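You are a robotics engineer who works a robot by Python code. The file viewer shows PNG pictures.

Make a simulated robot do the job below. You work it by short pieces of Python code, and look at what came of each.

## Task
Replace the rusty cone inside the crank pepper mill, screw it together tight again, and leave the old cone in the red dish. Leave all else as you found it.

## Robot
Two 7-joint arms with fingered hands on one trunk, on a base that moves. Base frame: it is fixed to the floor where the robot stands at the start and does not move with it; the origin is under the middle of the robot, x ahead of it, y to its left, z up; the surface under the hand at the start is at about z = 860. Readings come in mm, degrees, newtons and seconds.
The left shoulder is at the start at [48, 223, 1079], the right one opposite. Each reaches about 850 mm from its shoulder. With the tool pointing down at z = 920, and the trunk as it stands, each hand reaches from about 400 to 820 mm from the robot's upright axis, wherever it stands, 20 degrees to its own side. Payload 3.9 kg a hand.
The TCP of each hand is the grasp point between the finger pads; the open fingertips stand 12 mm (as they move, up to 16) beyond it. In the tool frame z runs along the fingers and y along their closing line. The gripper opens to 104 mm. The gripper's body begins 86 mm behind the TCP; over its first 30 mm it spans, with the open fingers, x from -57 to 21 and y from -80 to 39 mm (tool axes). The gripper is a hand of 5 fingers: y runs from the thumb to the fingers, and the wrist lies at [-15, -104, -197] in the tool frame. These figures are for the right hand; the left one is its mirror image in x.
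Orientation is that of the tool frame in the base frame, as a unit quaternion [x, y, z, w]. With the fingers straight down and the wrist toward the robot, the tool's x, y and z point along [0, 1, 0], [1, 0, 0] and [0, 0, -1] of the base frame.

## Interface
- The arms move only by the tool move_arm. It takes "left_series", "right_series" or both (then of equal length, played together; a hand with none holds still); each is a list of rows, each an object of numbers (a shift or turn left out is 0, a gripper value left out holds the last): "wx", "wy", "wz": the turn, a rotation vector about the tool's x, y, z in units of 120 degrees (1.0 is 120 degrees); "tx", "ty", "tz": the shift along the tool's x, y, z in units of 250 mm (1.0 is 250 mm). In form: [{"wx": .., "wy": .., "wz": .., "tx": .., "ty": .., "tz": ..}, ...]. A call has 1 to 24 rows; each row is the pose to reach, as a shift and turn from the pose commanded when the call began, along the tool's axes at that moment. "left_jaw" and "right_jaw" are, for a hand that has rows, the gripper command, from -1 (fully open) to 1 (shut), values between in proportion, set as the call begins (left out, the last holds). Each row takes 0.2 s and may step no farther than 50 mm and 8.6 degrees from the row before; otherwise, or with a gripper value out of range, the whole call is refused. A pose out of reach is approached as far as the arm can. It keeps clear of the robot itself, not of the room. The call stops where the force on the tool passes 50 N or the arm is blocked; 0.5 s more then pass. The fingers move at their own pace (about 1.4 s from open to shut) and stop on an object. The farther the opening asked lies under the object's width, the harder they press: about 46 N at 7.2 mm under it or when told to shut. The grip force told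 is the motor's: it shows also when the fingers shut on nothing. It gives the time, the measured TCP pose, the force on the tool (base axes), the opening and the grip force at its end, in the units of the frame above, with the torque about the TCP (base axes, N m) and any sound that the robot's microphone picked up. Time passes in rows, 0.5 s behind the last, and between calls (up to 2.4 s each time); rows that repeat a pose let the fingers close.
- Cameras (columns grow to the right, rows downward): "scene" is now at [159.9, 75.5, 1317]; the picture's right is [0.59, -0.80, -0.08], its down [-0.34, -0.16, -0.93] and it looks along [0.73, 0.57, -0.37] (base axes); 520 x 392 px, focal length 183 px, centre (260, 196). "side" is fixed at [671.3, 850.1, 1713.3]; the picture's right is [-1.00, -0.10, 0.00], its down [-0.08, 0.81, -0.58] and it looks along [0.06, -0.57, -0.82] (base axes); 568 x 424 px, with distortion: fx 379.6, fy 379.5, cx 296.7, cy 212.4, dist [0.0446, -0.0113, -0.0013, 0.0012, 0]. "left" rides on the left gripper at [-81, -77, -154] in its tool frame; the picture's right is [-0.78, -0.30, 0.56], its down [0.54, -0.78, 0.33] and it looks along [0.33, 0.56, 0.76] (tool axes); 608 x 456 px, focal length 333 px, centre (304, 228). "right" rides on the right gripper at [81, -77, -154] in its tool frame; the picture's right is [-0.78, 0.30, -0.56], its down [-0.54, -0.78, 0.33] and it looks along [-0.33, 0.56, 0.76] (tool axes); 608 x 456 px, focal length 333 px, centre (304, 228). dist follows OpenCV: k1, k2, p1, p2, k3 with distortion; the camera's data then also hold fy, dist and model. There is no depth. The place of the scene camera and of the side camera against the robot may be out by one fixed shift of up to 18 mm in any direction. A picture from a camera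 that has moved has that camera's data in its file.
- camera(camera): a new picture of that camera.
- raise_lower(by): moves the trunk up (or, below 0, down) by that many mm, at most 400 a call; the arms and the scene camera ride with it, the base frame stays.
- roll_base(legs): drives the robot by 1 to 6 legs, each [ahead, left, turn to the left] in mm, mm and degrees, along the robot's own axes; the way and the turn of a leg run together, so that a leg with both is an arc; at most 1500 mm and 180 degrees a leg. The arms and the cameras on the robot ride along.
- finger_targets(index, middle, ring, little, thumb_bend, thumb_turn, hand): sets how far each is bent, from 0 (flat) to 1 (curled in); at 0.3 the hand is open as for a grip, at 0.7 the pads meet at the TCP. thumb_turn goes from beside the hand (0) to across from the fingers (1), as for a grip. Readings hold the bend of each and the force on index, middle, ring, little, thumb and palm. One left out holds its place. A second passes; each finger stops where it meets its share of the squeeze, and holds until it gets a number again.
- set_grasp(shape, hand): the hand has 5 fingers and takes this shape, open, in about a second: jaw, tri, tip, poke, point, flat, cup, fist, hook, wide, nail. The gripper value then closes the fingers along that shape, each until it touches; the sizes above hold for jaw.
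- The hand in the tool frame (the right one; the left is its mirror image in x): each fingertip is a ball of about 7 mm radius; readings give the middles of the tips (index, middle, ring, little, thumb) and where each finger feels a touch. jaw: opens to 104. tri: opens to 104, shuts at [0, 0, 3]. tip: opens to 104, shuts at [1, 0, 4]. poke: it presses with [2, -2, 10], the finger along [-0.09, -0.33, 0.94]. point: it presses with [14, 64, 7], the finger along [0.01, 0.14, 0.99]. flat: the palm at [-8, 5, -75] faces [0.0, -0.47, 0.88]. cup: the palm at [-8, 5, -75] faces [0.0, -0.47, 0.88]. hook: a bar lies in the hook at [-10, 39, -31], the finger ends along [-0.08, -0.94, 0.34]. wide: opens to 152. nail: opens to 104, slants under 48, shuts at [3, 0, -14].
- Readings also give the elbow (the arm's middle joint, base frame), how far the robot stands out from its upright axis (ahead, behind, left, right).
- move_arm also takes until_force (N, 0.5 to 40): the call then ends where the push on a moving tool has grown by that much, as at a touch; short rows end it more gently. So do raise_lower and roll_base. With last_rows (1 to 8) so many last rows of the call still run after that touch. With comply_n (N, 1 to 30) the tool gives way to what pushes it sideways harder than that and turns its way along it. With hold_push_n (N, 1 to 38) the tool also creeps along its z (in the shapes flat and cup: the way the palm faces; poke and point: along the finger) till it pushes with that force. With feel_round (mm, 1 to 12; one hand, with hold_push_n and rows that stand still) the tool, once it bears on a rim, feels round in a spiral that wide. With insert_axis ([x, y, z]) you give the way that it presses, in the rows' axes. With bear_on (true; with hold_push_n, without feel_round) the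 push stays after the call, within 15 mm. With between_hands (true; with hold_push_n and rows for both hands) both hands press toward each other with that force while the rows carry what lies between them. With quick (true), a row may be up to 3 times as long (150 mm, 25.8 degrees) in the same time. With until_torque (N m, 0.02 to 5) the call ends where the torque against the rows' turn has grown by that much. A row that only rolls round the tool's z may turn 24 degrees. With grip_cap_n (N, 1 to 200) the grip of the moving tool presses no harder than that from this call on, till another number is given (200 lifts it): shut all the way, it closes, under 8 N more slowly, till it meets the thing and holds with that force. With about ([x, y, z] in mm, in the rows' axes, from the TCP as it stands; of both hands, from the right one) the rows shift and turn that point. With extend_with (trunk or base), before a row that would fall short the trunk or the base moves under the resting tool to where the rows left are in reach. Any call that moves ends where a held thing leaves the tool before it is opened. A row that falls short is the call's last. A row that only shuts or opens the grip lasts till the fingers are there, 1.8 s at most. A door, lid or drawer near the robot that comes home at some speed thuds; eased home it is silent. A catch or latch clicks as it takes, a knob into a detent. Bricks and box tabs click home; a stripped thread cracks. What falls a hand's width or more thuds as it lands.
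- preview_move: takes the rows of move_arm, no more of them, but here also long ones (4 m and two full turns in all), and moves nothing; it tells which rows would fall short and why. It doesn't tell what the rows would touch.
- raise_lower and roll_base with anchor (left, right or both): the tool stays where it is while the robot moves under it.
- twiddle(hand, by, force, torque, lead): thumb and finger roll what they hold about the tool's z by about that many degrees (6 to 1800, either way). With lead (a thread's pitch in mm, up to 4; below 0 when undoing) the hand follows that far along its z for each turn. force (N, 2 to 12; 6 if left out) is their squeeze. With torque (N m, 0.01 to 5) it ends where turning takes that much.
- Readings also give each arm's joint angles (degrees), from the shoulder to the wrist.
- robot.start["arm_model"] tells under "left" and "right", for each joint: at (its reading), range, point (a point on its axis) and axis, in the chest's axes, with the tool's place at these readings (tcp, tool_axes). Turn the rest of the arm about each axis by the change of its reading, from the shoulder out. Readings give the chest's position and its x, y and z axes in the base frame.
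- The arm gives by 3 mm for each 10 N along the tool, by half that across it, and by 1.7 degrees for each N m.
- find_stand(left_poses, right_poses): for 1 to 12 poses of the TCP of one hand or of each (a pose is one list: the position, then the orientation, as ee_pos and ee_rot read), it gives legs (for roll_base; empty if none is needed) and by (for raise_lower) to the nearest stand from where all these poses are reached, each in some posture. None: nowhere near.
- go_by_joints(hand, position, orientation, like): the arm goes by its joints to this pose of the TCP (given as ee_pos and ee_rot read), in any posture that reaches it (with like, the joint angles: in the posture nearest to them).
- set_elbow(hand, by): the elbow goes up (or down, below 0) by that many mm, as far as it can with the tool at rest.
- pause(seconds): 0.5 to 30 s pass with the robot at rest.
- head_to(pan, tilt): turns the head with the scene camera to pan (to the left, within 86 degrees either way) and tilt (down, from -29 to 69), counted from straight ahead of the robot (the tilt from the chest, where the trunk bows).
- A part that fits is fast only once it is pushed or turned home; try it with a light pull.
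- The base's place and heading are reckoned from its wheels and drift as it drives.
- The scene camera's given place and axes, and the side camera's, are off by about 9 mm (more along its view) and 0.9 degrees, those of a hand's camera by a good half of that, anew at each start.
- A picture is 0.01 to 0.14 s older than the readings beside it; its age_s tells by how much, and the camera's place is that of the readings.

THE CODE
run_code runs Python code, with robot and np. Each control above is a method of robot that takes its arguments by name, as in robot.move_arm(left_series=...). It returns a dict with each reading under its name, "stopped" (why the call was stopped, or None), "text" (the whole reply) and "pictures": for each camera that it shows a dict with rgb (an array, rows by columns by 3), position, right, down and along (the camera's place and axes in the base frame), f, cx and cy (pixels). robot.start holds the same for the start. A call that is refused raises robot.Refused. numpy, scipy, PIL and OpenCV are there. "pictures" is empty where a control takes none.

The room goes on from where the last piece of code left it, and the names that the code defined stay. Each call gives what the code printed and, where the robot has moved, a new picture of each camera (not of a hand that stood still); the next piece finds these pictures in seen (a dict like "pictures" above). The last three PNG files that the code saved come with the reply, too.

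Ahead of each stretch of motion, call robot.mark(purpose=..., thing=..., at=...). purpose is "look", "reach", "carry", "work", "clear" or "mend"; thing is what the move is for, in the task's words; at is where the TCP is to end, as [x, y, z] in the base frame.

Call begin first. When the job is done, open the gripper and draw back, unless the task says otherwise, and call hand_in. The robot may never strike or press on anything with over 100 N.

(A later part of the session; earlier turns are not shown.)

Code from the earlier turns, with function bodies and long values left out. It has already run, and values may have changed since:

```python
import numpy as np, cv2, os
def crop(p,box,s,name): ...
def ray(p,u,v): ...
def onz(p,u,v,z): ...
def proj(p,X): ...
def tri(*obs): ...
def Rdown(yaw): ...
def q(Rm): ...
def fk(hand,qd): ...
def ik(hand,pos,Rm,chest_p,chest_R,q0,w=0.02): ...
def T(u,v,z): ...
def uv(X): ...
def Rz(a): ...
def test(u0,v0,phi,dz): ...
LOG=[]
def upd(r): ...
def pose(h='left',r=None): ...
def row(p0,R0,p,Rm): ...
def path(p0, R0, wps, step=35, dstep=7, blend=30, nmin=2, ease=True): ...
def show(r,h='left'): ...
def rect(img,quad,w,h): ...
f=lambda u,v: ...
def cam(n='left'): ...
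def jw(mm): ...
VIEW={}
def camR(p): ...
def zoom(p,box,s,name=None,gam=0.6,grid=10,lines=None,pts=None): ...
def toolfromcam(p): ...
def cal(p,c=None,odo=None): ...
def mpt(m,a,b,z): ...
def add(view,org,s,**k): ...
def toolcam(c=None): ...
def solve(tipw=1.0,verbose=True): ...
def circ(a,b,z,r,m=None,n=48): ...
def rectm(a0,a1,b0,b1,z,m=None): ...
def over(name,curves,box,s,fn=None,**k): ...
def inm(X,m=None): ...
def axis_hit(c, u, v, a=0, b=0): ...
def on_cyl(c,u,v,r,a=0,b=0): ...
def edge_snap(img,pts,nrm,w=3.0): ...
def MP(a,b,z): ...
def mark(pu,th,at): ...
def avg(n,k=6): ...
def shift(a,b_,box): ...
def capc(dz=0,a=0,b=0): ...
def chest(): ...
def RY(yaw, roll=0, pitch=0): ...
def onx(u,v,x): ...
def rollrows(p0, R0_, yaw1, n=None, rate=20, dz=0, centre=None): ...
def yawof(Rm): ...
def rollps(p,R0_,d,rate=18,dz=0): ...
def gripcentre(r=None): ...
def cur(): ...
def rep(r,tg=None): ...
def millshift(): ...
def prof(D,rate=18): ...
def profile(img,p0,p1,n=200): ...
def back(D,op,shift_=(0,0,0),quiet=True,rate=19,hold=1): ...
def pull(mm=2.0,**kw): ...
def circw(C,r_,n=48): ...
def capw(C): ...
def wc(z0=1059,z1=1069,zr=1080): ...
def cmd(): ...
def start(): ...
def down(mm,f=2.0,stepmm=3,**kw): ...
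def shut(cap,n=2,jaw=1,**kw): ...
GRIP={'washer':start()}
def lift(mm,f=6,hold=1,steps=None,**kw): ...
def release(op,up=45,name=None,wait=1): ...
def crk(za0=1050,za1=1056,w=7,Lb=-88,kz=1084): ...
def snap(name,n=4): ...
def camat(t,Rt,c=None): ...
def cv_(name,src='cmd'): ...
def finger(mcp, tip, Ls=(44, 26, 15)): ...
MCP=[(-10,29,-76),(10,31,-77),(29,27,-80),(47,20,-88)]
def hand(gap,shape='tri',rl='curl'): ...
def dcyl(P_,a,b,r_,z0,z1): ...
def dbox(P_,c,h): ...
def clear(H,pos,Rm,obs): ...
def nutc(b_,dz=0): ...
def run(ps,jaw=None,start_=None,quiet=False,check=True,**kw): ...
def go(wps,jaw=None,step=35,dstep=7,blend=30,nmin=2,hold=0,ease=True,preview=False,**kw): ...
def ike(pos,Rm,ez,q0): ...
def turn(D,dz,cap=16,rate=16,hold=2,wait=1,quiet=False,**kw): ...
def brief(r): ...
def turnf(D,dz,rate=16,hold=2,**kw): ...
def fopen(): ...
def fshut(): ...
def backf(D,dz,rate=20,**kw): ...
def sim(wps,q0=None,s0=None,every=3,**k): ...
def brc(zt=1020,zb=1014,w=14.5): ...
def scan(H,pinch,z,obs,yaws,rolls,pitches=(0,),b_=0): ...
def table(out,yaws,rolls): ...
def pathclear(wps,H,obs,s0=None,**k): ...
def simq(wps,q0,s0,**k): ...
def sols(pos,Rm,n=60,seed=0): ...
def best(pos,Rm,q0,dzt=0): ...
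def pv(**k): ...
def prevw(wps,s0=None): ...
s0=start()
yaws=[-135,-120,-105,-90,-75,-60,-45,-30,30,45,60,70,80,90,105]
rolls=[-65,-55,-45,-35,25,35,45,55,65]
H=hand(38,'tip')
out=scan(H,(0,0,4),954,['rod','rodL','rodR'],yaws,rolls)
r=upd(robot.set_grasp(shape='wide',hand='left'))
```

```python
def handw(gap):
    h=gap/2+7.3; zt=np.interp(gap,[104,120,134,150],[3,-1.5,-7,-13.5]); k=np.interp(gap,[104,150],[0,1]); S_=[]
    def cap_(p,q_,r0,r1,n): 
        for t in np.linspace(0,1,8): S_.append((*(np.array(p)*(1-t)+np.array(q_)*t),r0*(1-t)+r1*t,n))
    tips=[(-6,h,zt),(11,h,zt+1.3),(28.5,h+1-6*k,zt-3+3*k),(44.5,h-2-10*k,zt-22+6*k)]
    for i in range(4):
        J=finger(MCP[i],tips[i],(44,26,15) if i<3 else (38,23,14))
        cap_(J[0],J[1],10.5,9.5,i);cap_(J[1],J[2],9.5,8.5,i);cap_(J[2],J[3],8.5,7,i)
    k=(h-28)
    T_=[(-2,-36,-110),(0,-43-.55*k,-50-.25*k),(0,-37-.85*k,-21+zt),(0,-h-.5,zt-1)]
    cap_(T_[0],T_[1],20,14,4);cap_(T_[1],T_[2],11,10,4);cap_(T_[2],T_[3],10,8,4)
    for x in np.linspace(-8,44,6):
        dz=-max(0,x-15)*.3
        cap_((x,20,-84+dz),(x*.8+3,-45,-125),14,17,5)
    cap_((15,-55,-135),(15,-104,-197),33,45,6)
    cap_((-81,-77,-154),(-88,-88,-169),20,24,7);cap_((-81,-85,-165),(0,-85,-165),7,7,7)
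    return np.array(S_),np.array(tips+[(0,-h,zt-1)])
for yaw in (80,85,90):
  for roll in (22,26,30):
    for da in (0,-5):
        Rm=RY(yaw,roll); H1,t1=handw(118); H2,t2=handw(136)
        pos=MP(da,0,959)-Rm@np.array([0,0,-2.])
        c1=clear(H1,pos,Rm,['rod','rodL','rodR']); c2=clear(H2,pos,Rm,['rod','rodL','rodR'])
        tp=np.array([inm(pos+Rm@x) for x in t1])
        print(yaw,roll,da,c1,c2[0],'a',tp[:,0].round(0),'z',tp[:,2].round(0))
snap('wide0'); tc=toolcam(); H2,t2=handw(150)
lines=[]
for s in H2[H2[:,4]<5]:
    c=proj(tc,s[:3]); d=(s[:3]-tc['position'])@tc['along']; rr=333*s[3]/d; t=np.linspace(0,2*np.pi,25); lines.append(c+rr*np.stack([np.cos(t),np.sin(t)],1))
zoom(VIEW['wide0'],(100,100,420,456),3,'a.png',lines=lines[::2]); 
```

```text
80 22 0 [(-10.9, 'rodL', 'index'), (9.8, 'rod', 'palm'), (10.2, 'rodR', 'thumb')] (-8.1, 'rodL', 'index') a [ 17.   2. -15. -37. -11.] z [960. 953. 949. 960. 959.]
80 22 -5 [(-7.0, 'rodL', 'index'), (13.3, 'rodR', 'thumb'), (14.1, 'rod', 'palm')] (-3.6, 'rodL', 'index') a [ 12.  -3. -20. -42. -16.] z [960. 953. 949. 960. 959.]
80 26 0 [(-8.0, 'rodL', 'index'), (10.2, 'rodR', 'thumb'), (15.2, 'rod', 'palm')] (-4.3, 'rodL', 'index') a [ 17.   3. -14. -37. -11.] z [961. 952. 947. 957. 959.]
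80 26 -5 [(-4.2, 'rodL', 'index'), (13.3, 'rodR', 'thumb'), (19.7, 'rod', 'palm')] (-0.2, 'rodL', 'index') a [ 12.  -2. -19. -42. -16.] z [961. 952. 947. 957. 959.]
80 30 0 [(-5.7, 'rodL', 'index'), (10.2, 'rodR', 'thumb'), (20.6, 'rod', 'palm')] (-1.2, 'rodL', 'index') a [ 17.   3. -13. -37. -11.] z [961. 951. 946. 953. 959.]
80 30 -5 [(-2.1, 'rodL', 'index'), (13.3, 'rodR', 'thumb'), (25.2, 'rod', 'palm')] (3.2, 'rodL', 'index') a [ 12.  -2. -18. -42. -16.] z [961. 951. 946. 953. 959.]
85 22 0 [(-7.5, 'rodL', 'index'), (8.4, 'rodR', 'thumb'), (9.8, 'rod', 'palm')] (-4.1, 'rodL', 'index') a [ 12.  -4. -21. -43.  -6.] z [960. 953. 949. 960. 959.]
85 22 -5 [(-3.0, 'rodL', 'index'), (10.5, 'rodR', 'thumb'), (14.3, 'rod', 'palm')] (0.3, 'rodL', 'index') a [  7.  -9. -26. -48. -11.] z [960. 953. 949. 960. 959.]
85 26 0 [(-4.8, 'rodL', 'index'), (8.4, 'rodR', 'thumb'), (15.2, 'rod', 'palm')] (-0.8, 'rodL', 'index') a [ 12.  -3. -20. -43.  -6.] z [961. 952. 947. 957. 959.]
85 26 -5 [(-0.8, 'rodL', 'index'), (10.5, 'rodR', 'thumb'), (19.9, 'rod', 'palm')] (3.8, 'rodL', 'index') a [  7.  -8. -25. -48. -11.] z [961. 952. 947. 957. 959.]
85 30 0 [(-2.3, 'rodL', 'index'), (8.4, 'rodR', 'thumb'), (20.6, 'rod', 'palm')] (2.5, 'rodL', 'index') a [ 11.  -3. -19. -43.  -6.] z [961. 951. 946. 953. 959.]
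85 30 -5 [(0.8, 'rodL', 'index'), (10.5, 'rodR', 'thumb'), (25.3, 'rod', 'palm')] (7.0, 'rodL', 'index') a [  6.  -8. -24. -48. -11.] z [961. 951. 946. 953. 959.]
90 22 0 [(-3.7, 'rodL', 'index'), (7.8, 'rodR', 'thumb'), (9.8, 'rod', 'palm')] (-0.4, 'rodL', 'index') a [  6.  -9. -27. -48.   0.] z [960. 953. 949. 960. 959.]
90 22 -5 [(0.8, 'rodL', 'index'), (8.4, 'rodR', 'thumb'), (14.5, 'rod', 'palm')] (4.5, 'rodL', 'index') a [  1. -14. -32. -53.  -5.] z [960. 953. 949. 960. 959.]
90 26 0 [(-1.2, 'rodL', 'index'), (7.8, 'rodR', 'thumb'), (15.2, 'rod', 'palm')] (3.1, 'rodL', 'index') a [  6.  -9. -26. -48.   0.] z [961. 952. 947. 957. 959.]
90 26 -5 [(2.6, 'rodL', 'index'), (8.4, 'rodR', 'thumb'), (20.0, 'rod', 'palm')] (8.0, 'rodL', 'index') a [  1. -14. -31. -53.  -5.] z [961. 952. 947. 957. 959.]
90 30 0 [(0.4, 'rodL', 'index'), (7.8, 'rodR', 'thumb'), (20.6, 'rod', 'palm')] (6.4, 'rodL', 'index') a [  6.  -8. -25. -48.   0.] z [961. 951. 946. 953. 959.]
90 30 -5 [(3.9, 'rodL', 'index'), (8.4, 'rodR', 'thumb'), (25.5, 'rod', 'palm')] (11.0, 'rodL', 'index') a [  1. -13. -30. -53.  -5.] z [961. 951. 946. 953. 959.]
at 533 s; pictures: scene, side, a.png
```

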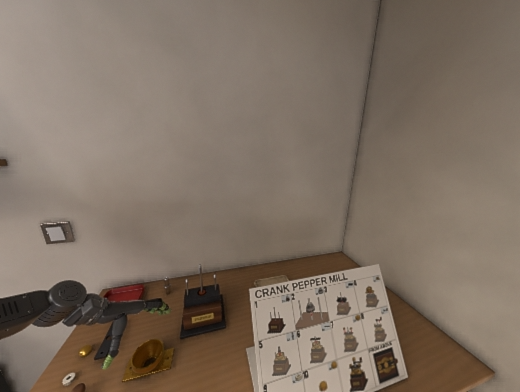

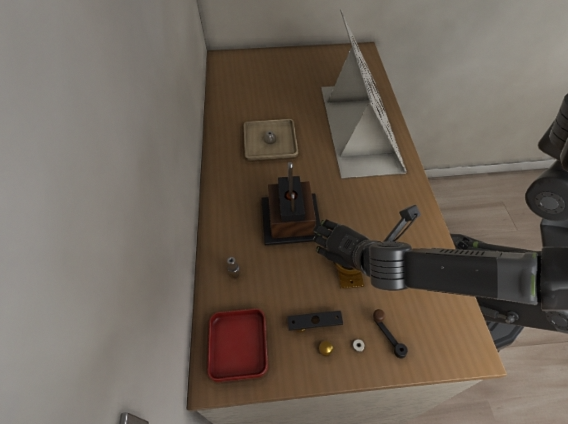

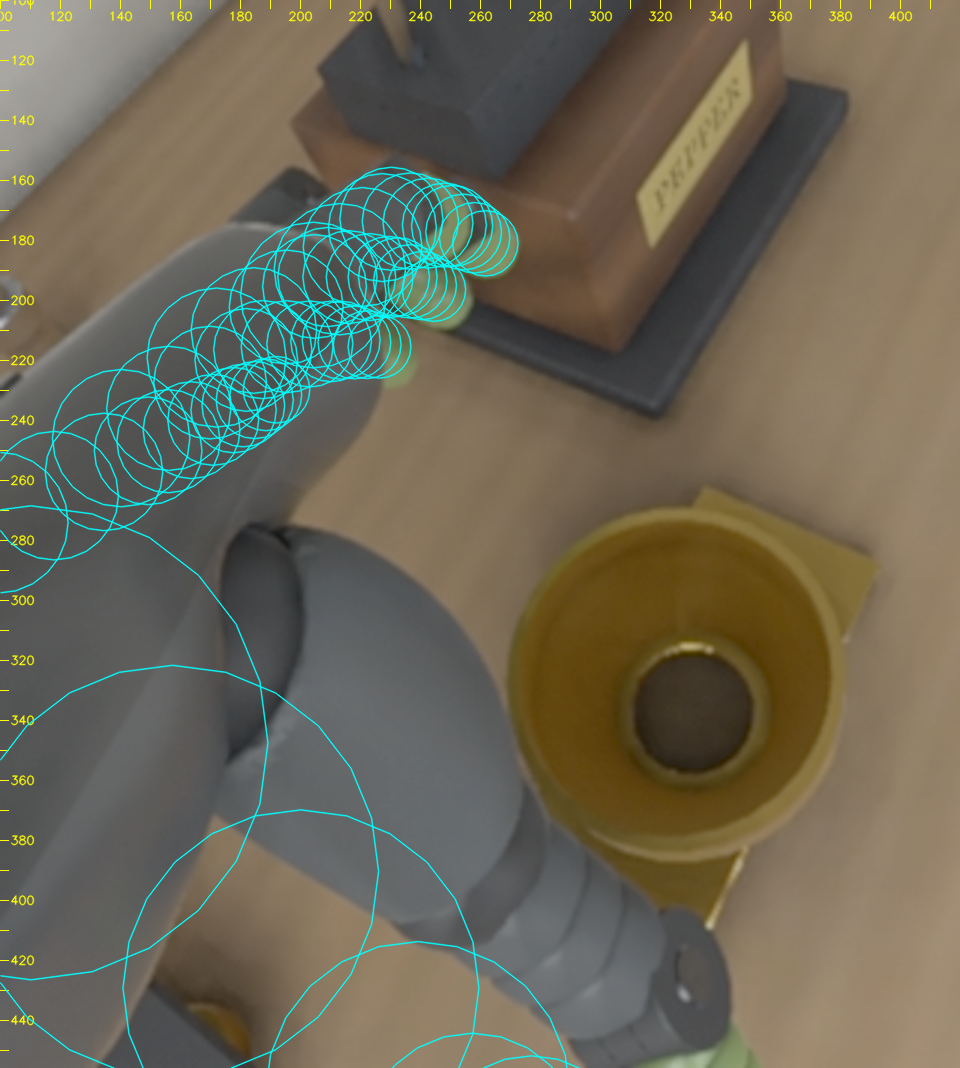

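```python
for l in LOG:
    if 340<l['time']<372 and l['left_grasp_force']>3: print(l['time'],l['left_finger forces'],l['left_bend'],l['left_finger_gap'],l['left_grasp_force'])
def handt(gap):
    h=gap/2+7.3; zt=np.interp(gap,[104,120,134,150],[3.5,-1.5,-7,-13.5]); S_=[]
    def cap_(p,q_,r0,r1,n): 
        for t in np.linspace(0,1,8): S_.append((*(np.array(p)*(1-t)+np.array(q_)*t),r0*(1-t)+r1*t,n))
    tips=[(0.5,h,zt),(9.4,-3,-48),(25,-7,-56),(36,-8,-62)]
    for i in range(4):
        J=finger(MCP[i],tips[i],(44,26,15) if i<3 else (38,23,14))
        cap_(J[0],J[1],10.5,9.5,i);cap_(J[1],J[2],9.5,8.5,i);cap_(J[2],J[3],8.5,7,i)
    g=[8,43,72,104,150]
    T_=[(0,-27,-82),(0,np.interp(gap,g,[-30,-38,-43,-47,-47]),-50),(0,np.interp(gap,g,[-24,-39,-50,-60,-67]),np.interp(gap,g,[-17,-18,-19,-21,-31])),(0,-h-.5,zt-1)]
    cap_(T_[0],T_[1],17,15,4);cap_(T_[1],T_[2],11,10,4);cap_(T_[2],T_[3],10,8,4)
    for x in np.linspace(-8,44,6):
        dz=-max(0,x-15)*.3
        cap_((x,20,-84+dz),(x*.8+3,-45,-125),14,17,5)
    cap_((15,-55,-135),(15,-104,-197),33,45,6)
    cap_((-84,-74,-157),(-91,-85,-172),20,24,7);cap_((-81,-85,-165),(0,-85,-165),7,7,7)
    return np.array(S_)
for gap,zp in [(138,-1.5),(118,-1.5),(38,3.5),(28,3.5)]:
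    for roll in (-46,-50,-54,-58):
        Rm=RY(-90,roll); pos=MP(0,0,955.5)-Rm@np.array([0,0,zp]); H=handt(gap)
        print(gap,roll,clear(H,pos,Rm,['rod','rodL','rodR','box']),'on table',clear(H[H[:,4]==7],pos-[0,0,84],Rm,['table']))
```

```text
341.4 [2.1, 3.7, 0.0, 0.1, 6.7, 0.0] [0.6, 0.62, 0.03, 0.06, 0.66, 1.0] 20.3 6.2
347.1 [2.1, 4.0, 0.1, 0.0, 8.8, 0.1] [0.59, 0.62, 0.03, 0.06, 0.68, 1.0] 20.4 8.0
349.1 [1.5, 4.2, 0.0, 0.1, 6.6, 0.0] [0.59, 0.63, 0.03, 0.06, 0.68, 1.0] 21.1 6.2
354.5 [2.5, 3.9, 0.1, 0.0, 9.8, 0.1] [0.58, 0.62, 0.03, 0.06, 0.68, 1.0] 20.0 8.0
356.5 [1.9, 3.6, 0.0, 0.1, 6.7, 0.0] [0.59, 0.62, 0.03, 0.06, 0.68, 1.0] 20.1 6.2
362.4 [1.5, 2.8, 0.1, 0.0, 6.7, 0.1] [0.59, 0.63, 0.03, 0.06, 0.68, 1.0] 20.6 5.9
364.5 [2.4, 3.4, 0.0, 0.1, 5.9, 0.0] [0.59, 0.63, 0.03, 0.06, 0.68, 1.0] 20.0 5.6
370.2 [2.1, 4.4, 0.0, 0.0, 9.4, 0.1] [0.59, 0.62, 0.03, 0.06, 0.68, 1.0] 20.1 8.1
138 -46 [(-5.0, 'rod', 'little'), (12.9, 'rodL', 'thumb'), (13.3, 'rodR', 'middle'), (16.2, 'box', 'thumb')] on table [(38.6, 'table', 'cam')]
138 -50 [(-0.8, 'rod', 'little'), (13.7, 'rodL', 'thumb'), (14.6, 'rodR', 'middle'), (15.9, 'box', 'thumb')] on table [(26.6, 'table', 'cam')]
138 -54 [(3.1, 'rod', 'ring'), (14.5, 'rodL', 'thumb'), (15.5, 'box', 'thumb'), (15.9, 'rodR', 'middle')] on table [(13.6, 'table', 'cam')]
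138 -58 [(6.0, 'rod', 'ring'), (15.0, 'box', 'thumb'), (15.0, 'rodL', 'thumb'), (17.2, 'rodR', 'middle')] on table [(0.2, 'table', 'cam')]
118 -46 [(-5.0, 'rod', 'little'), (6.4, 'rodL', 'thumb'), (6.6, 'box', 'thumb'), (7.0, 'rodR', 'index')] on table [(38.6, 'table', 'cam')]
118 -50 [(-0.8, 'rod', 'little'), (6.6, 'box', 'thumb'), (6.6, 'rodL', 'thumb'), (7.1, 'rodR', 'index')] on table [(26.6, 'table', 'cam')]
118 -54 [(3.1, 'rod', 'ring'), (6.5, 'box', 'thumb'), (6.7, 'rodL', 'thumb'), (7.2, 'rodR', 'index')] on table [(13.6, 'table', 'cam')]
118 -58 [(6.0, 'rod', 'ring'), (6.5, 'box', 'thumb'), (6.8, 'rodL', 'thumb'), (7.2, 'rodR', 'index')] on table [(0.2, 'table', 'cam')]
38 -46 [(-1.5, 'rod', 'little'), (4.3, 'rodR', 'index'), (5.5, 'rodL', 'thumb'), (6.2, 'box', 'thumb')] on table [(42.1, 'table', 'cam')]
38 -50 [(3.0, 'rod', 'little'), (4.6, 'rodR', 'index'), (6.0, 'rodL', 'thumb'), (6.1, 'box', 'thumb')] on table [(29.8, 'table', 'cam')]
38 -54 [(4.9, 'rodR', 'index'), (6.1, 'box', 'thumb'), (6.4, 'rodL', 'thumb'), (7.0, 'rod', 'ring')] on table [(16.5, 'table', 'cam')]
38 -58 [(5.2, 'rodR', 'index'), (6.0, 'box', 'thumb'), (6.7, 'rodL', 'thumb'), (10.1, 'rod', 'ring')] on table [(2.8, 'table', 'cam')]
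28 -46 [(-1.5, 'rod', 'little'), (6.2, 'box', 'thumb'), (8.0, 'rodR', 'index'), (8.6, 'rodL', 'thumb')] on table [(42.1, 'table', 'cam')]
28 -50 [(3.0, 'rod', 'little'), (6.1, 'box', 'thumb'), (8.2, 'rodR', 'index'), (9.2, 'rodL', 'thumb')] on table [(29.8, 'table', 'cam')]
28 -54 [(6.1, 'box', 'thumb'), (7.0, 'rod', 'ring'), (8.4, 'rodR', 'index'), (9.8, 'rodL', 'thumb')] on table [(16.5, 'table', 'cam')]
28 -58 [(6.0, 'box', 'thumb'), (8.6, 'rodR', 'index'), (9.8, 'rod', 'thumb'), (10.2, 'rodL', 'thumb')] on table [(2.8, 'table', 'cam')]
at 533 s; pictures: none, as the robot has not moved
```

```python
def handg(gap,tips_fn):
    h=gap/2+7.3; zt=np.interp(gap,[104,120,134,150],[3.5,-1.5,-7,-13.5]); S_=[]
    def cap_(p,q_,r0,r1,n): 
        for t in np.linspace(0,1,8): S_.append((*(np.array(p)*(1-t)+np.array(q_)*t),r0*(1-t)+r1*t,n))
    tips=tips_fn(h,zt)
    for i in range(4):
        J=finger(MCP[i],tips[i],(44,26,15) if i<3 else (38,23,14))
        cap_(J[0],J[1],10.5,9.5,i);cap_(J[1],J[2],9.5,8.5,i);cap_(J[2],J[3],8.5,7,i)
    g=[8,43,72,104,150]
    T_=[(0,-27,-82),(0,np.interp(gap,g,[-30,-38,-43,-47,-47]),-50),(0,np.interp(gap,g,[-24,-39,-50,-60,-67]),np.interp(gap,g,[-17,-18,-19,-21,-31])),(0,-h-.5,zt-1)]
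    cap_(T_[0],T_[1],17,15,4);cap_(T_[1],T_[2],11,10,4);cap_(T_[2],T_[3],10,8,4)
    for x in np.linspace(-8,44,6):
        dz=-max(0,x-15)*.3
        cap_((x,20,-84+dz),(x*.8+3,-45,-125),14,17,5)
    cap_((15,-55,-135),(15,-104,-197),33,45,6)
    cap_((-84,-74,-157),(-91,-85,-172),20,24,7);cap_((-81,-85,-165),(0,-85,-165),7,7,7)
    return np.array(S_)
TJ=lambda h,zt:[(-5.5,h,4),(11,h,4),(27.5,h+1,0),(42.5,h+1,-15)]
TF=lambda h,zt:[(0.5,h,zt),(10,104,-24),(29,100,-29),(48,82,-45)]
TC=lambda h,zt:[(0.5,h,zt),(9.4,-2,-60),(25,-4,-66),(37.5,-6,-71)]
H=handg(54,TJ)
for roll in (0,6,10,14,18):
    for b in (8,14,20,26,32):
        Rm=RY(0,roll); pos=MP(0,b,959)-Rm@np.array([0,0,4.]); print('C',roll,b,clear(H,pos,Rm,['rod','rodL','box']))
for nm,Tf in (('flat',TF),('tight',TC)):
  for gap,zp in [(118,-1.5),(38,3.5)]:
    for roll in ((-35,-40,-45) if nm=='flat' else (-50,-54)):
        Rm=RY(-90,roll); pos=MP(0,0,955.5)-Rm@np.array([0,0,zp]); H=handg(gap,Tf)
        print(nm,gap,roll,clear(H,pos,Rm,['rod','rodL','rodR','box']))
print([ (l['time'],l['left_fingertips'][2:4],l['left_bend'][2:4],l['left_finger_gap']) for l in LOG[-12:]])
```

```text
C 0 8 [(-16.9, 'rod', 'palm'), (9.9, 'box', 'index'), (13.2, 'rodL', 'little')]
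C 0 14 [(-11.4, 'rod', 'palm'), (9.9, 'box', 'index'), (13.9, 'rodL', 'palm')]
C 0 20 [(-5.5, 'rod', 'palm'), (9.9, 'box', 'index'), (12.5, 'rodL', 'palm')]
C 0 26 [(0.5, 'rod', 'palm'), (9.9, 'box', 'index'), (11.4, 'rodL', 'palm')]
C 0 32 [(6.5, 'rod', 'palm'), (9.9, 'box', 'index'), (10.3, 'rodL', 'palm')]
C 6 8 [(-7.0, 'rod', 'palm'), (8.9, 'box', 'middle'), (10.2, 'rodL', 'palm')]
C 6 14 [(-1.0, 'rod', 'palm'), (8.9, 'box', 'middle'), (9.4, 'rodL', 'palm')]
C 6 20 [(5.0, 'rod', 'palm'), (8.9, 'box', 'middle'), (8.9, 'rodL', 'palm')]
C 6 26 [(8.4, 'rodL', 'palm'), (8.9, 'box', 'middle'), (11.0, 'rod', 'palm')]
C 6 32 [(8.9, 'box', 'middle'), (9.1, 'rodL', 'palm'), (16.9, 'rod', 'palm')]
C 10 8 [(-0.1, 'rod', 'palm'), (7.0, 'rodL', 'palm'), (8.1, 'box', 'middle')]
C 10 14 [(5.9, 'rod', 'palm'), (7.2, 'rodL', 'palm'), (8.1, 'box', 'middle')]
C 10 20 [(6.7, 'rodL', 'palm'), (8.1, 'box', 'middle'), (11.9, 'rod', 'palm')]
C 10 26 [(7.6, 'rodL', 'palm'), (8.1, 'box', 'middle'), (17.9, 'rod', 'palm')]
C 10 32 [(8.1, 'box', 'middle'), (8.5, 'rodL', 'palm'), (23.9, 'rod', 'palm')]
C 14 8 [(4.9, 'rodL', 'palm'), (6.8, 'rod', 'palm'), (7.4, 'box', 'ring')]
C 14 14 [(4.7, 'rodL', 'palm'), (7.4, 'box', 'ring'), (12.8, 'rod', 'palm')]
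C 14 20 [(5.6, 'rodL', 'palm'), (7.4, 'box', 'ring'), (18.7, 'rod', 'palm')]
C 14 26 [(7.1, 'rodL', 'palm'), (7.4, 'box', 'ring'), (24.5, 'rod', 'palm')]
C 14 32 [(7.4, 'box', 'ring'), (8.4, 'rodL', 'palm'), (30.3, 'rod', 'palm')]
C 18 8 [(2.3, 'rodL', 'palm'), (5.4, 'box', 'ring'), (13.4, 'rod', 'palm')]
C 18 14 [(3.4, 'rodL', 'palm'), (5.4, 'box', 'ring'), (19.2, 'rod', 'palm')]
C 18 20 [(5.3, 'rodL', 'palm'), (5.4, 'box', 'ring'), (24.9, 'rod', 'palm')]
C 18 26 [(5.4, 'box', 'ring'), (6.8, 'rodL', 'palm'), (29.1, 'rod', 'index')]
C 18 32 [(5.4, 'box', 'ring'), (8.6, 'rodL', 'palm'), (32.5, 'rod', 'index')]
flat 118 -35 [(-3.3, 'rodR', 'little'), (3.9, 'rod', 'palm'), (5.6, 'rodL', 'thumb'), (6.6, 'box', 'thumb')]
flat 118 -40 [(-3.0, 'rodR', 'little'), (6.0, 'rodL', 'thumb'), (6.6, 'box', 'thumb'), (12.0, 'rod', 'palm')]
flat 118 -45 [(0.9, 'rodR', 'little'), (6.3, 'rodL', 'thumb'), (6.6, 'box', 'thumb'), (19.9, 'rod', 'little')]
flat 38 -35 [(0.1, 'rodR', 'little'), (3.6, 'rodL', 'thumb'), (6.3, 'box', 'thumb'), (6.5, 'rod', 'palm')]
flat 38 -40 [(1.2, 'rodR', 'little'), (4.6, 'rodL', 'thumb'), (6.3, 'box', 'thumb'), (14.8, 'rod', 'thumb')]
flat 38 -45 [(4.3, 'rodR', 'index'), (5.4, 'rodL', 'thumb'), (6.2, 'box', 'thumb'), (14.8, 'rod', 'thumb')]
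tight 118 -50 [(1.2, 'rod', 'little'), (6.6, 'box', 'thumb'), (6.6, 'rodL', 'thumb'), (7.1, 'rodR', 'index')]
tight 118 -54 [(4.9, 'rod', 'ring'), (6.5, 'box', 'thumb'), (6.7, 'rodL', 'thumb'), (7.2, 'rodR', 'index')]
tight 38 -50 [(4.6, 'rodR', 'index'), (4.8, 'rod', 'little'), (6.0, 'rodL', 'thumb'), (6.1, 'box', 'thumb')]
tight 38 -54 [(4.9, 'rodR', 'index'), (6.1, 'box', 'thumb'), (6.4, 'rodL', 'thumb'), (8.4, 'rod', 'ring')]
[(504.3, [[25.0, -3.9, -66.1], [37.5, -6.0, -70.9]], [1.0, 1.0], 7.8), (507.4, [[25.0, -3.9, -66.1], [37.5, -6.0, -70.9]], [1.0, 1.0], 7.8), (509.4, [[25.0, -3.9, -66.1], [37.5, -6.0, -70.9]], [1.0, 1.0], 8.5), (512.4, [[26.0, -7.9, -55.5], [36.4, -8.3, -61.7]], [0.95, 0.96], 43.3), (515.6, [[26.0, -7.9, -55.5], [36.4, -8.3, -61.7]], [0.95, 0.96], 94.5), (517.2, [[26.0, -7.9, -55.5], [36.4, -8.3, -61.7]], [0.95, 0.96], 94.5), (519.2, [[24.5, -6.7, -62.9], [36.7, -6.5, -69.1]], [1.0, 1.0], 71.8), (523.1, [[24.6, -4.9, -65.9], [37.6, -5.1, -70.3]], [1.0, 1.0], 71.7), (527.8, [[24.6, -4.9, -65.9], [37.6, -5.1, -70.3]], [1.0, 1.0], 71.6), (530.0, [[24.6, -4.9, -65.9], [37.6, -5.1, -70.3]], [1.0, 1.0], 71.6), (532.5, [[24.9, -7.5, -55.0], [36.6, -8.0, -60.1]], [0.95, 0.96], 95.3), (533.4, [[28.7, 76.8, -13.4], [46.0, 70.2, -29.0]], [0.18, 0.13], 150.4)]
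at 533 s; pictures: none, as the robot has not moved
```

```python
def jww(mm): return float(np.clip(1-2*mm/152,-1,1))
for yaw in (0,-7,-12):
  for roll,b in ((12,12),(13,11),(15,8),(15,11)):
    Rm=RY(yaw,roll); pos=MP(0,b,958.5)-Rm@np.array([0,0,4.]); H=handg(54,TJ)
    tp=np.array([inm(pos+Rm@np.array(x)) for x in TJ(34.3,4)+[(0,-35,3)]])
    print(yaw,roll,b,clear(H,pos,Rm,['rod','rodL','box']),'a',tp[:,0].round(0),'b',tp[:,1].round(0),'z',tp[:,2].round(0))
Rr=RY(-7,13); Pr=MP(0,11,958.5)-Rr@np.array([0,0,4.])
wps=[(MP(-100,125,1050),RY(-35,20)),(Pr+[0,0,165],Rr),(Pr+[0,0,32],Rr)]
pathclear(wps,handg(76,TJ),['rod','rodL','rodR','ring'],blend=35)
pathclear(wps[:2],handw(150)[0],['rod','rodL','rodR','ring'],blend=35)
qq=sim(wps+[(Pr,Rr)],blend=35)
```

```text
0 12 12 [(5.6, 'rodL', 'palm'), (7.2, 'box', 'middle'), (7.4, 'rod', 'palm')] a [ 34.  34.  35.  35. -35.] b [ 7. 23. 40. 58. 12.] z [960. 956. 957. 968. 959.]
0 13 11 [(5.0, 'rodL', 'palm'), (7.1, 'box', 'middle'), (8.1, 'rod', 'palm')] a [ 34.  34.  35.  35. -35.] b [ 6. 22. 39. 57. 11.] z [960. 956. 956. 967. 959.]
0 15 8 [(3.8, 'rodL', 'palm'), (6.4, 'box', 'ring'), (8.5, 'rod', 'palm')] a [ 34.  34.  35.  35. -35.] b [ 3. 19. 36. 54.  8.] z [960. 956. 955. 966. 959.]
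0 15 11 [(3.6, 'rodL', 'palm'), (6.4, 'box', 'ring'), (11.5, 'rod', 'palm')] a [ 34.  34.  35.  35. -35.] b [ 6. 22. 39. 57. 11.] z [960. 956. 955. 966. 959.]
-7 12 12 [(7.2, 'box', 'middle'), (7.2, 'rod', 'palm'), (7.6, 'rodL', 'palm')] a [ 33.  35.  38.  41. -35.] b [ 2. 18. 35. 53. 16.] z [960. 956. 957. 968. 959.]
-7 13 11 [(7.1, 'box', 'middle'), (7.1, 'rodL', 'palm'), (8.0, 'rod', 'palm')] a [ 33.  35.  38.  41. -35.] b [ 2. 17. 34. 52. 15.] z [960. 956. 956. 967. 959.]
-7 15 8 [(6.4, 'box', 'ring'), (6.4, 'rodL', 'palm'), (8.4, 'rod', 'palm')] a [ 33.  35.  38.  41. -35.] b [-1. 14. 31. 49. 13.] z [960. 956. 955. 966. 959.]
-7 15 11 [(6.0, 'rodL', 'palm'), (6.4, 'box', 'ring'), (11.2, 'rod', 'palm')] a [ 33.  35.  38.  41. -35.] b [ 2. 17. 34. 52. 16.] z [960. 956. 955. 966. 959.]
-12 12 12 [(7.0, 'rod', 'palm'), (7.2, 'box', 'middle'), (9.4, 'rodL', 'palm')] a [ 32.  36.  40.  44. -34.] b [-0. 15. 32. 49. 19.] z [960. 956. 957. 968. 959.]
-12 13 11 [(7.1, 'box', 'middle'), (7.7, 'rod', 'palm'), (9.0, 'rodL', 'thumb')] a [ 32.  36.  40.  44. -34.] b [-1. 14. 31. 48. 18.] z [960. 956. 956. 967. 959.]
-12 15 8 [(6.4, 'box', 'ring'), (8.1, 'rodL', 'palm'), (8.2, 'rod', 'palm')] a [ 32.  36.  40.  44. -34.] b [-4. 11. 28. 46. 16.] z [960. 956. 955. 966. 959.]
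-12 15 11 [(6.4, 'box', 'ring'), (7.1, 'rodL', 'thumb'), (10.8, 'rod', 'palm')] a [ 32.  36.  40.  44. -34.] b [-1. 14. 31. 49. 19.] z [960. 956. 955. 966. 959.]
min clear ((8.5, 'rod', 'palm'), array([  0.,  12., 994.]))
min clear ((39.0, 'rod', 'index'), array([ -59.,   79., 1081.]))
   [-121.  146.  972.] [  75.  123. -102.  101.  139.  -37.  -34.] 0.0 [ 394.  535. 1279.]
   [ -90.  114. 1055.] [ 57. 125. -78. 107. 130. -33.  -9.] 0.0 [ 401.  518. 1338.]
   [ -32.   48. 1103.] [ 18. 128. -46. 106. 116. -22.  34.] 0.0 [ 450.  433. 1426.]
   [   0.   12. 1065.] [-16. 139. -37. 103. 116.  -4.  57.] 0.0 [ 491.  308. 1467.]
   [  0.  12. 972.] [ -7. 112. -30. 101.  58. -23.  93.] 0.0 [ 529.  397. 1349.]
   [  0.  12. 962.] [ -8. 110. -30. 100.  56. -24.  94.] 0.0 [ 531.  400. 1338.]
at 533 s; pictures: scene, side
```

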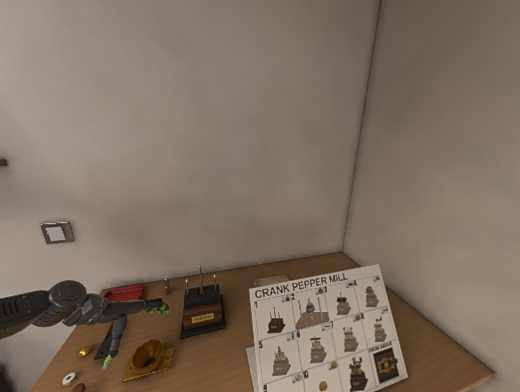

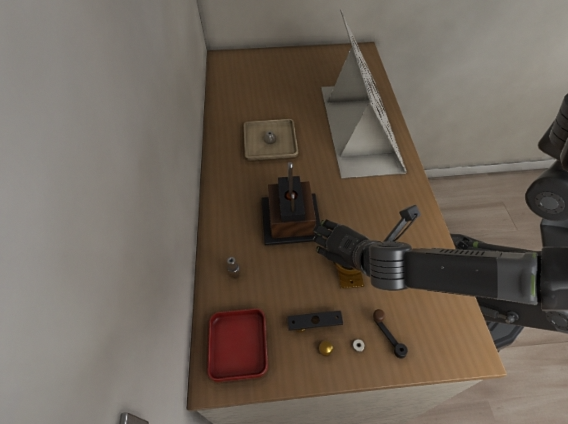

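```python
Rr=RY(-6,13); Pr=MP(0,11,958.5)-Rr@np.array([0,0,4.])
wps=[(MP(-85,125,1050),RY(-40,14)),(MP(0,75,1062),RY(-25,8)),(Pr+[0,0,92],RY(-12,11)),(Pr+[0,0,30],Rr)]
pathclear(wps,handg(76,TJ),['rod','rodL','rodR','ring'],blend=25)
pathclear(wps[:1],handw(150)[0],['rod','rodL','rodR','ring'],blend=25)
pathclear(wps[:3],handg(104,TJ),['rod','rodL','rodR','ring'],blend=25)
qq=sim(wps+[(Pr,Rr)],blend=25,every=2)
for (a,b,yaw) in [(45,165,-6),(45,165,-20),(-135,-10,-6),(-135,-10,-30)]:
    Q=simq([(Pr+[0,0,150],Rr),(MP(a,b,1080),RY(yaw,13)),(MP(a,b,878),RY(yaw,13))],qq,(Pr,Rr))
    print(a,b,yaw,Q[-1].round(0),'j2max',Q[:,1].max().round(0),'j5max',Q[:,4].max().round(0),'j6max',Q[:,5].max().round(0))
```

```text
min clear ((8.3, 'rod', 'palm'), array([  0.,  12., 992.]))
min clear ((35.2, 'rodL', 'index'), array([ -91.,  129., 1036.]))
min clear ((20.1, 'rodL', 'index'), array([ -43.,  100., 1056.]))
   [-120.  147.  970.] [  75.  123. -103.  101.  139.  -38.  -35.] 0.0 [ 396.  534. 1278.]
   [ -98.  133. 1021.] [ 65. 123. -87. 104. 131. -37. -23.] 0.0 [ 402.  526. 1310.]
   [ -56.  108. 1054.] [ 53. 120. -72. 103. 120. -35.  -4.] 0.0 [ 428.  504. 1335.]
   [  -6.   73. 1060.] [ 39. 113. -57.  98. 100. -36.  23.] 0.0 [ 470.  473. 1336.]
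   [   0.   22. 1052.] [ 36. 106. -48. 101.  78. -44.  55.] 0.0 [ 499.  455. 1309.]
   [  0.  12. 995.] [ 34. 101. -53. 102.  63. -41.  75.] 0.0 [ 513.  445. 1286.]
   [  0.  12. 962.] [ 32.  98. -56. 101.  57. -38.  79.] 0.0 [ 519.  440. 1274.]
45 165 -6 [  44.   99.  -89.   78.  102.  -10.   30.    0. 1262.] j2max 114.0 j5max 102.0 j6max -10.0
45 165 -20 [  68.   97. -109.   70.  147.  -19.  -28.    0. 1243.] j2max 112.0 j5max 147.0 j6max -19.0
-135 -10 -6 [  32.   95.  -73.  122.   19.  -48.  120.    0. 1252.] j2max 114.0 j5max 76.0 j6max -39.0
-135 -10 -30 [  48.   98.  -88.  116.   26.  -24.   92.    0. 1260.] j2max 117.0 j5max 83.0 j6max -24.0
at 533 s; pictures: scene, side
```

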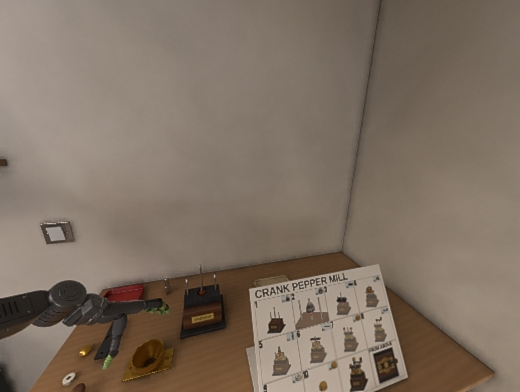

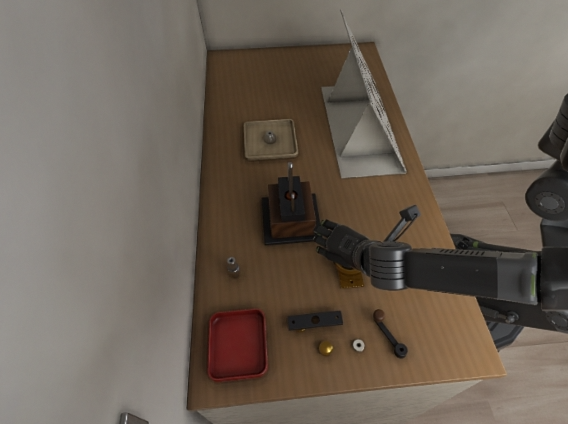

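```python
mark('reach','ring block of the pepper mill',Pr)
wps=[(MP(-85,125,1052),RY(-40,14)),(MP(0,78,1066),RY(-25,8)),(Pr+[0,0,92],RY(-10,12)),(Pr+[0,0,48],Rr)]
r=go(wps,jaw=jww(78),blend=25,step=28,hold=1)
print(r['left_fingertips'])
snap('ring1')
cvr=lambda dz=0:[rectm(-28,28,-60,60,966.5+dz),rectm(-28,28,-60,60,944.5+dz),circ(0,0,1079.5,4),circ(0,47.9,1029.5,3),circ(0,-47.9,1029.5,3),circ(0,-47.9,966.5+dz,4)]
over('ring1',cvr(),(200,150,520,456),3.4,'a.png'); over('ring1',[],(300,230,470,390),6.5,'b.png',gam=0.45)
```

```text
t 536.6 stop None | mill [   1.12   11.52 1012.01] yaw -6.1 err [ 1.03 -0.38  1.62] rot [ 0.04  0.07 -0.08] F [-0.06  0.22  0.4 ]  Tq [-0.   -0.02  0.02] gap 78.2 gf 0.0 ff [0.0, 0.0, 0.0, 0.0, 0.0, 0.0] tips [[-6.9, 45.7, 4.0], [10.6, 46.4, 4.1], [-0.1, -46.9, 3.4]] 
   joints [18.5, 106.4, -40.5, 103.2, 66.7, -37.3, 76.9] elbow [ 515.  437. 1318.]
[[-6.9, 45.7, 4.0], [10.6, 46.4, 4.1], [26.8, 45.8, -0.2], [43.6, 47.9, -14.0], [-0.1, -46.9, 3.4]]
at 537 s; pictures: scene, left, side, a.png, b.png
```

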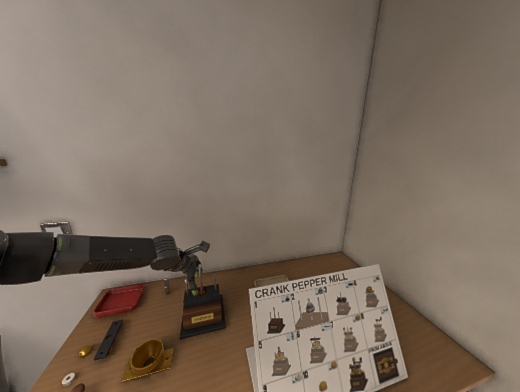

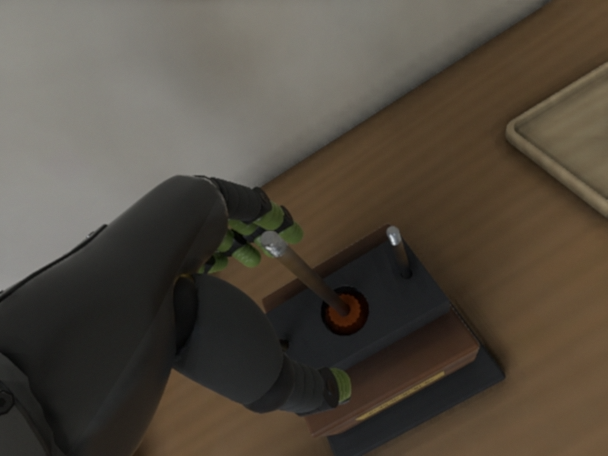

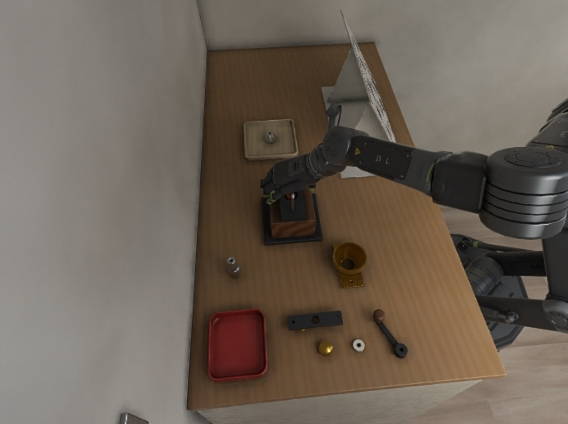

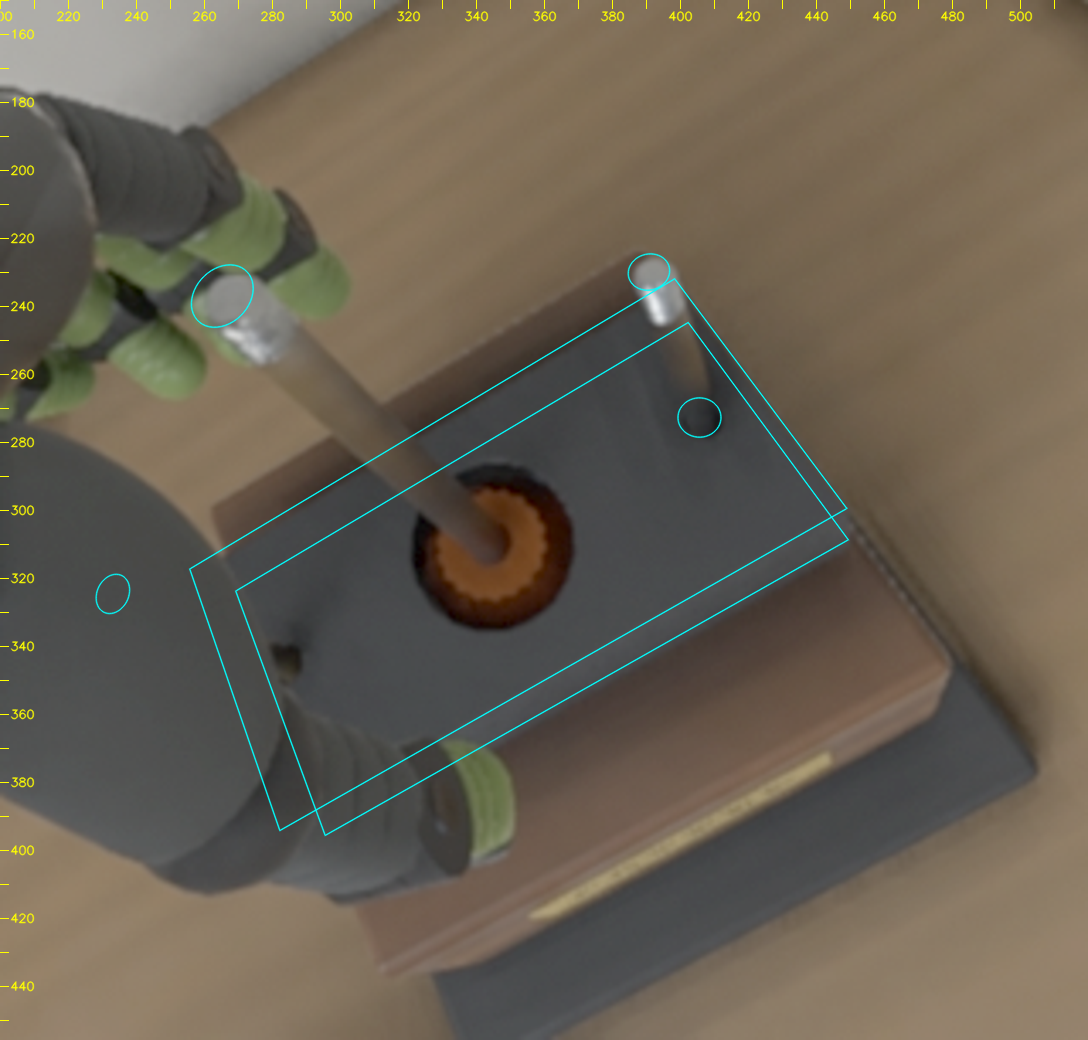

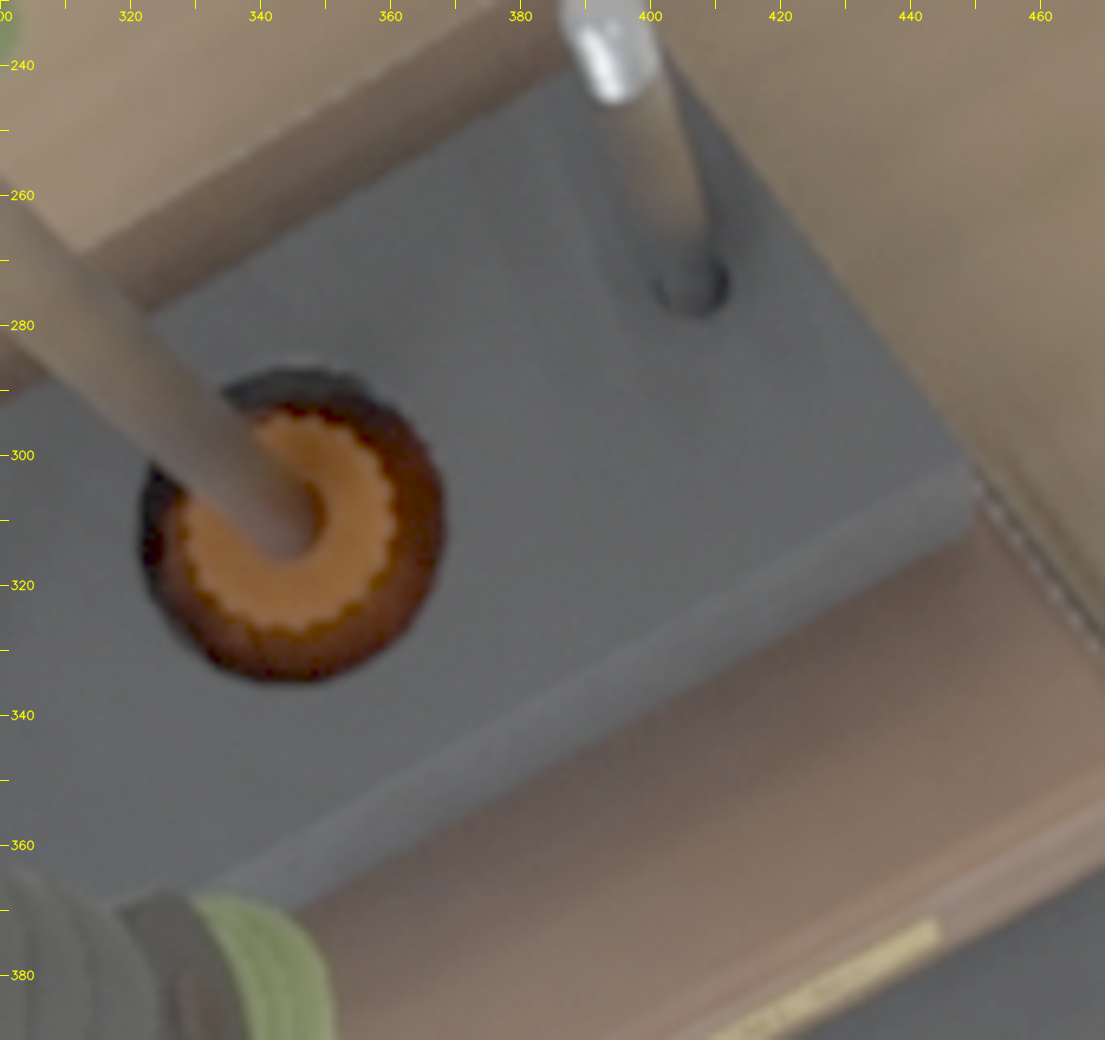

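```python
p,Rm=start()
r=run([(p+(Pr-p)*f_,Rr) for f_ in list(np.linspace(.1,1,10))+[1]],until_force=3)
snap('ring2')
if not r['stopped']:
    r=shut(40,n=3); snap('ring3'); GRIP['ring']=start(); print(r['left_fingertips'])
    over('ring3',cvr(),(160,110,520,456),3,'a.png'); millshift()
```

```text
t 539.0 stop None | mill [  0.99  11.86 963.02] yaw -6.1 err [ 0.9  -0.04  0.63] rot [-0.    0.12 -0.05] F [ 0.03 -0.31  0.3 ]  Tq [0.02 0.02 0.06] gap 78.2 gf 0.0 ff [0.0, 0.0, 0.1, 0.1, 0.0, 0.1] tips [[-6.9, 45.7, 4.0], [10.6, 46.4, 4.1], [-0.1, -46.9, 3.4]] 
   joints [17.4, 101.3, -43.9, 101.6, 57.6, -35.1, 82.7] elbow [ 523.  430. 1291.]
t 541.0 stop None | mill [  0.64  11.79 963.21] yaw -6.0 F [-0.5   0.52  0.6 ] Fm [-0.12 -0.   -0.33] Tq [ 0.    0.   -0.02] gap 40.9 gf 39.4 ff [19.7, 12.1, 5.3, 0.5, 38.5, 0.0] tips [[-5.1, 32.2, 3.6], [11.4, 30.8, 3.7], [-1.2, -32.3, 2.3]] [[-5.9, 29.2, 3.9], [9.8, 27.0, 3.9], [26.9, 25.2, -0.1], [41.9, 23.5, -12.1], [-0.6, -27.8, 2.7]]
[[-5.1, 32.2, 3.6], [11.4, 30.8, 3.7], [27.0, 29.8, -0.5], [43.3, 28.4, -12.3], [-1.2, -32.3, 2.3]]
mill shift px [-0.03 -0.03  1.  ] [-0.25  0.13  0.92]
at 541 s; pictures: scene, left, side, a.png
```

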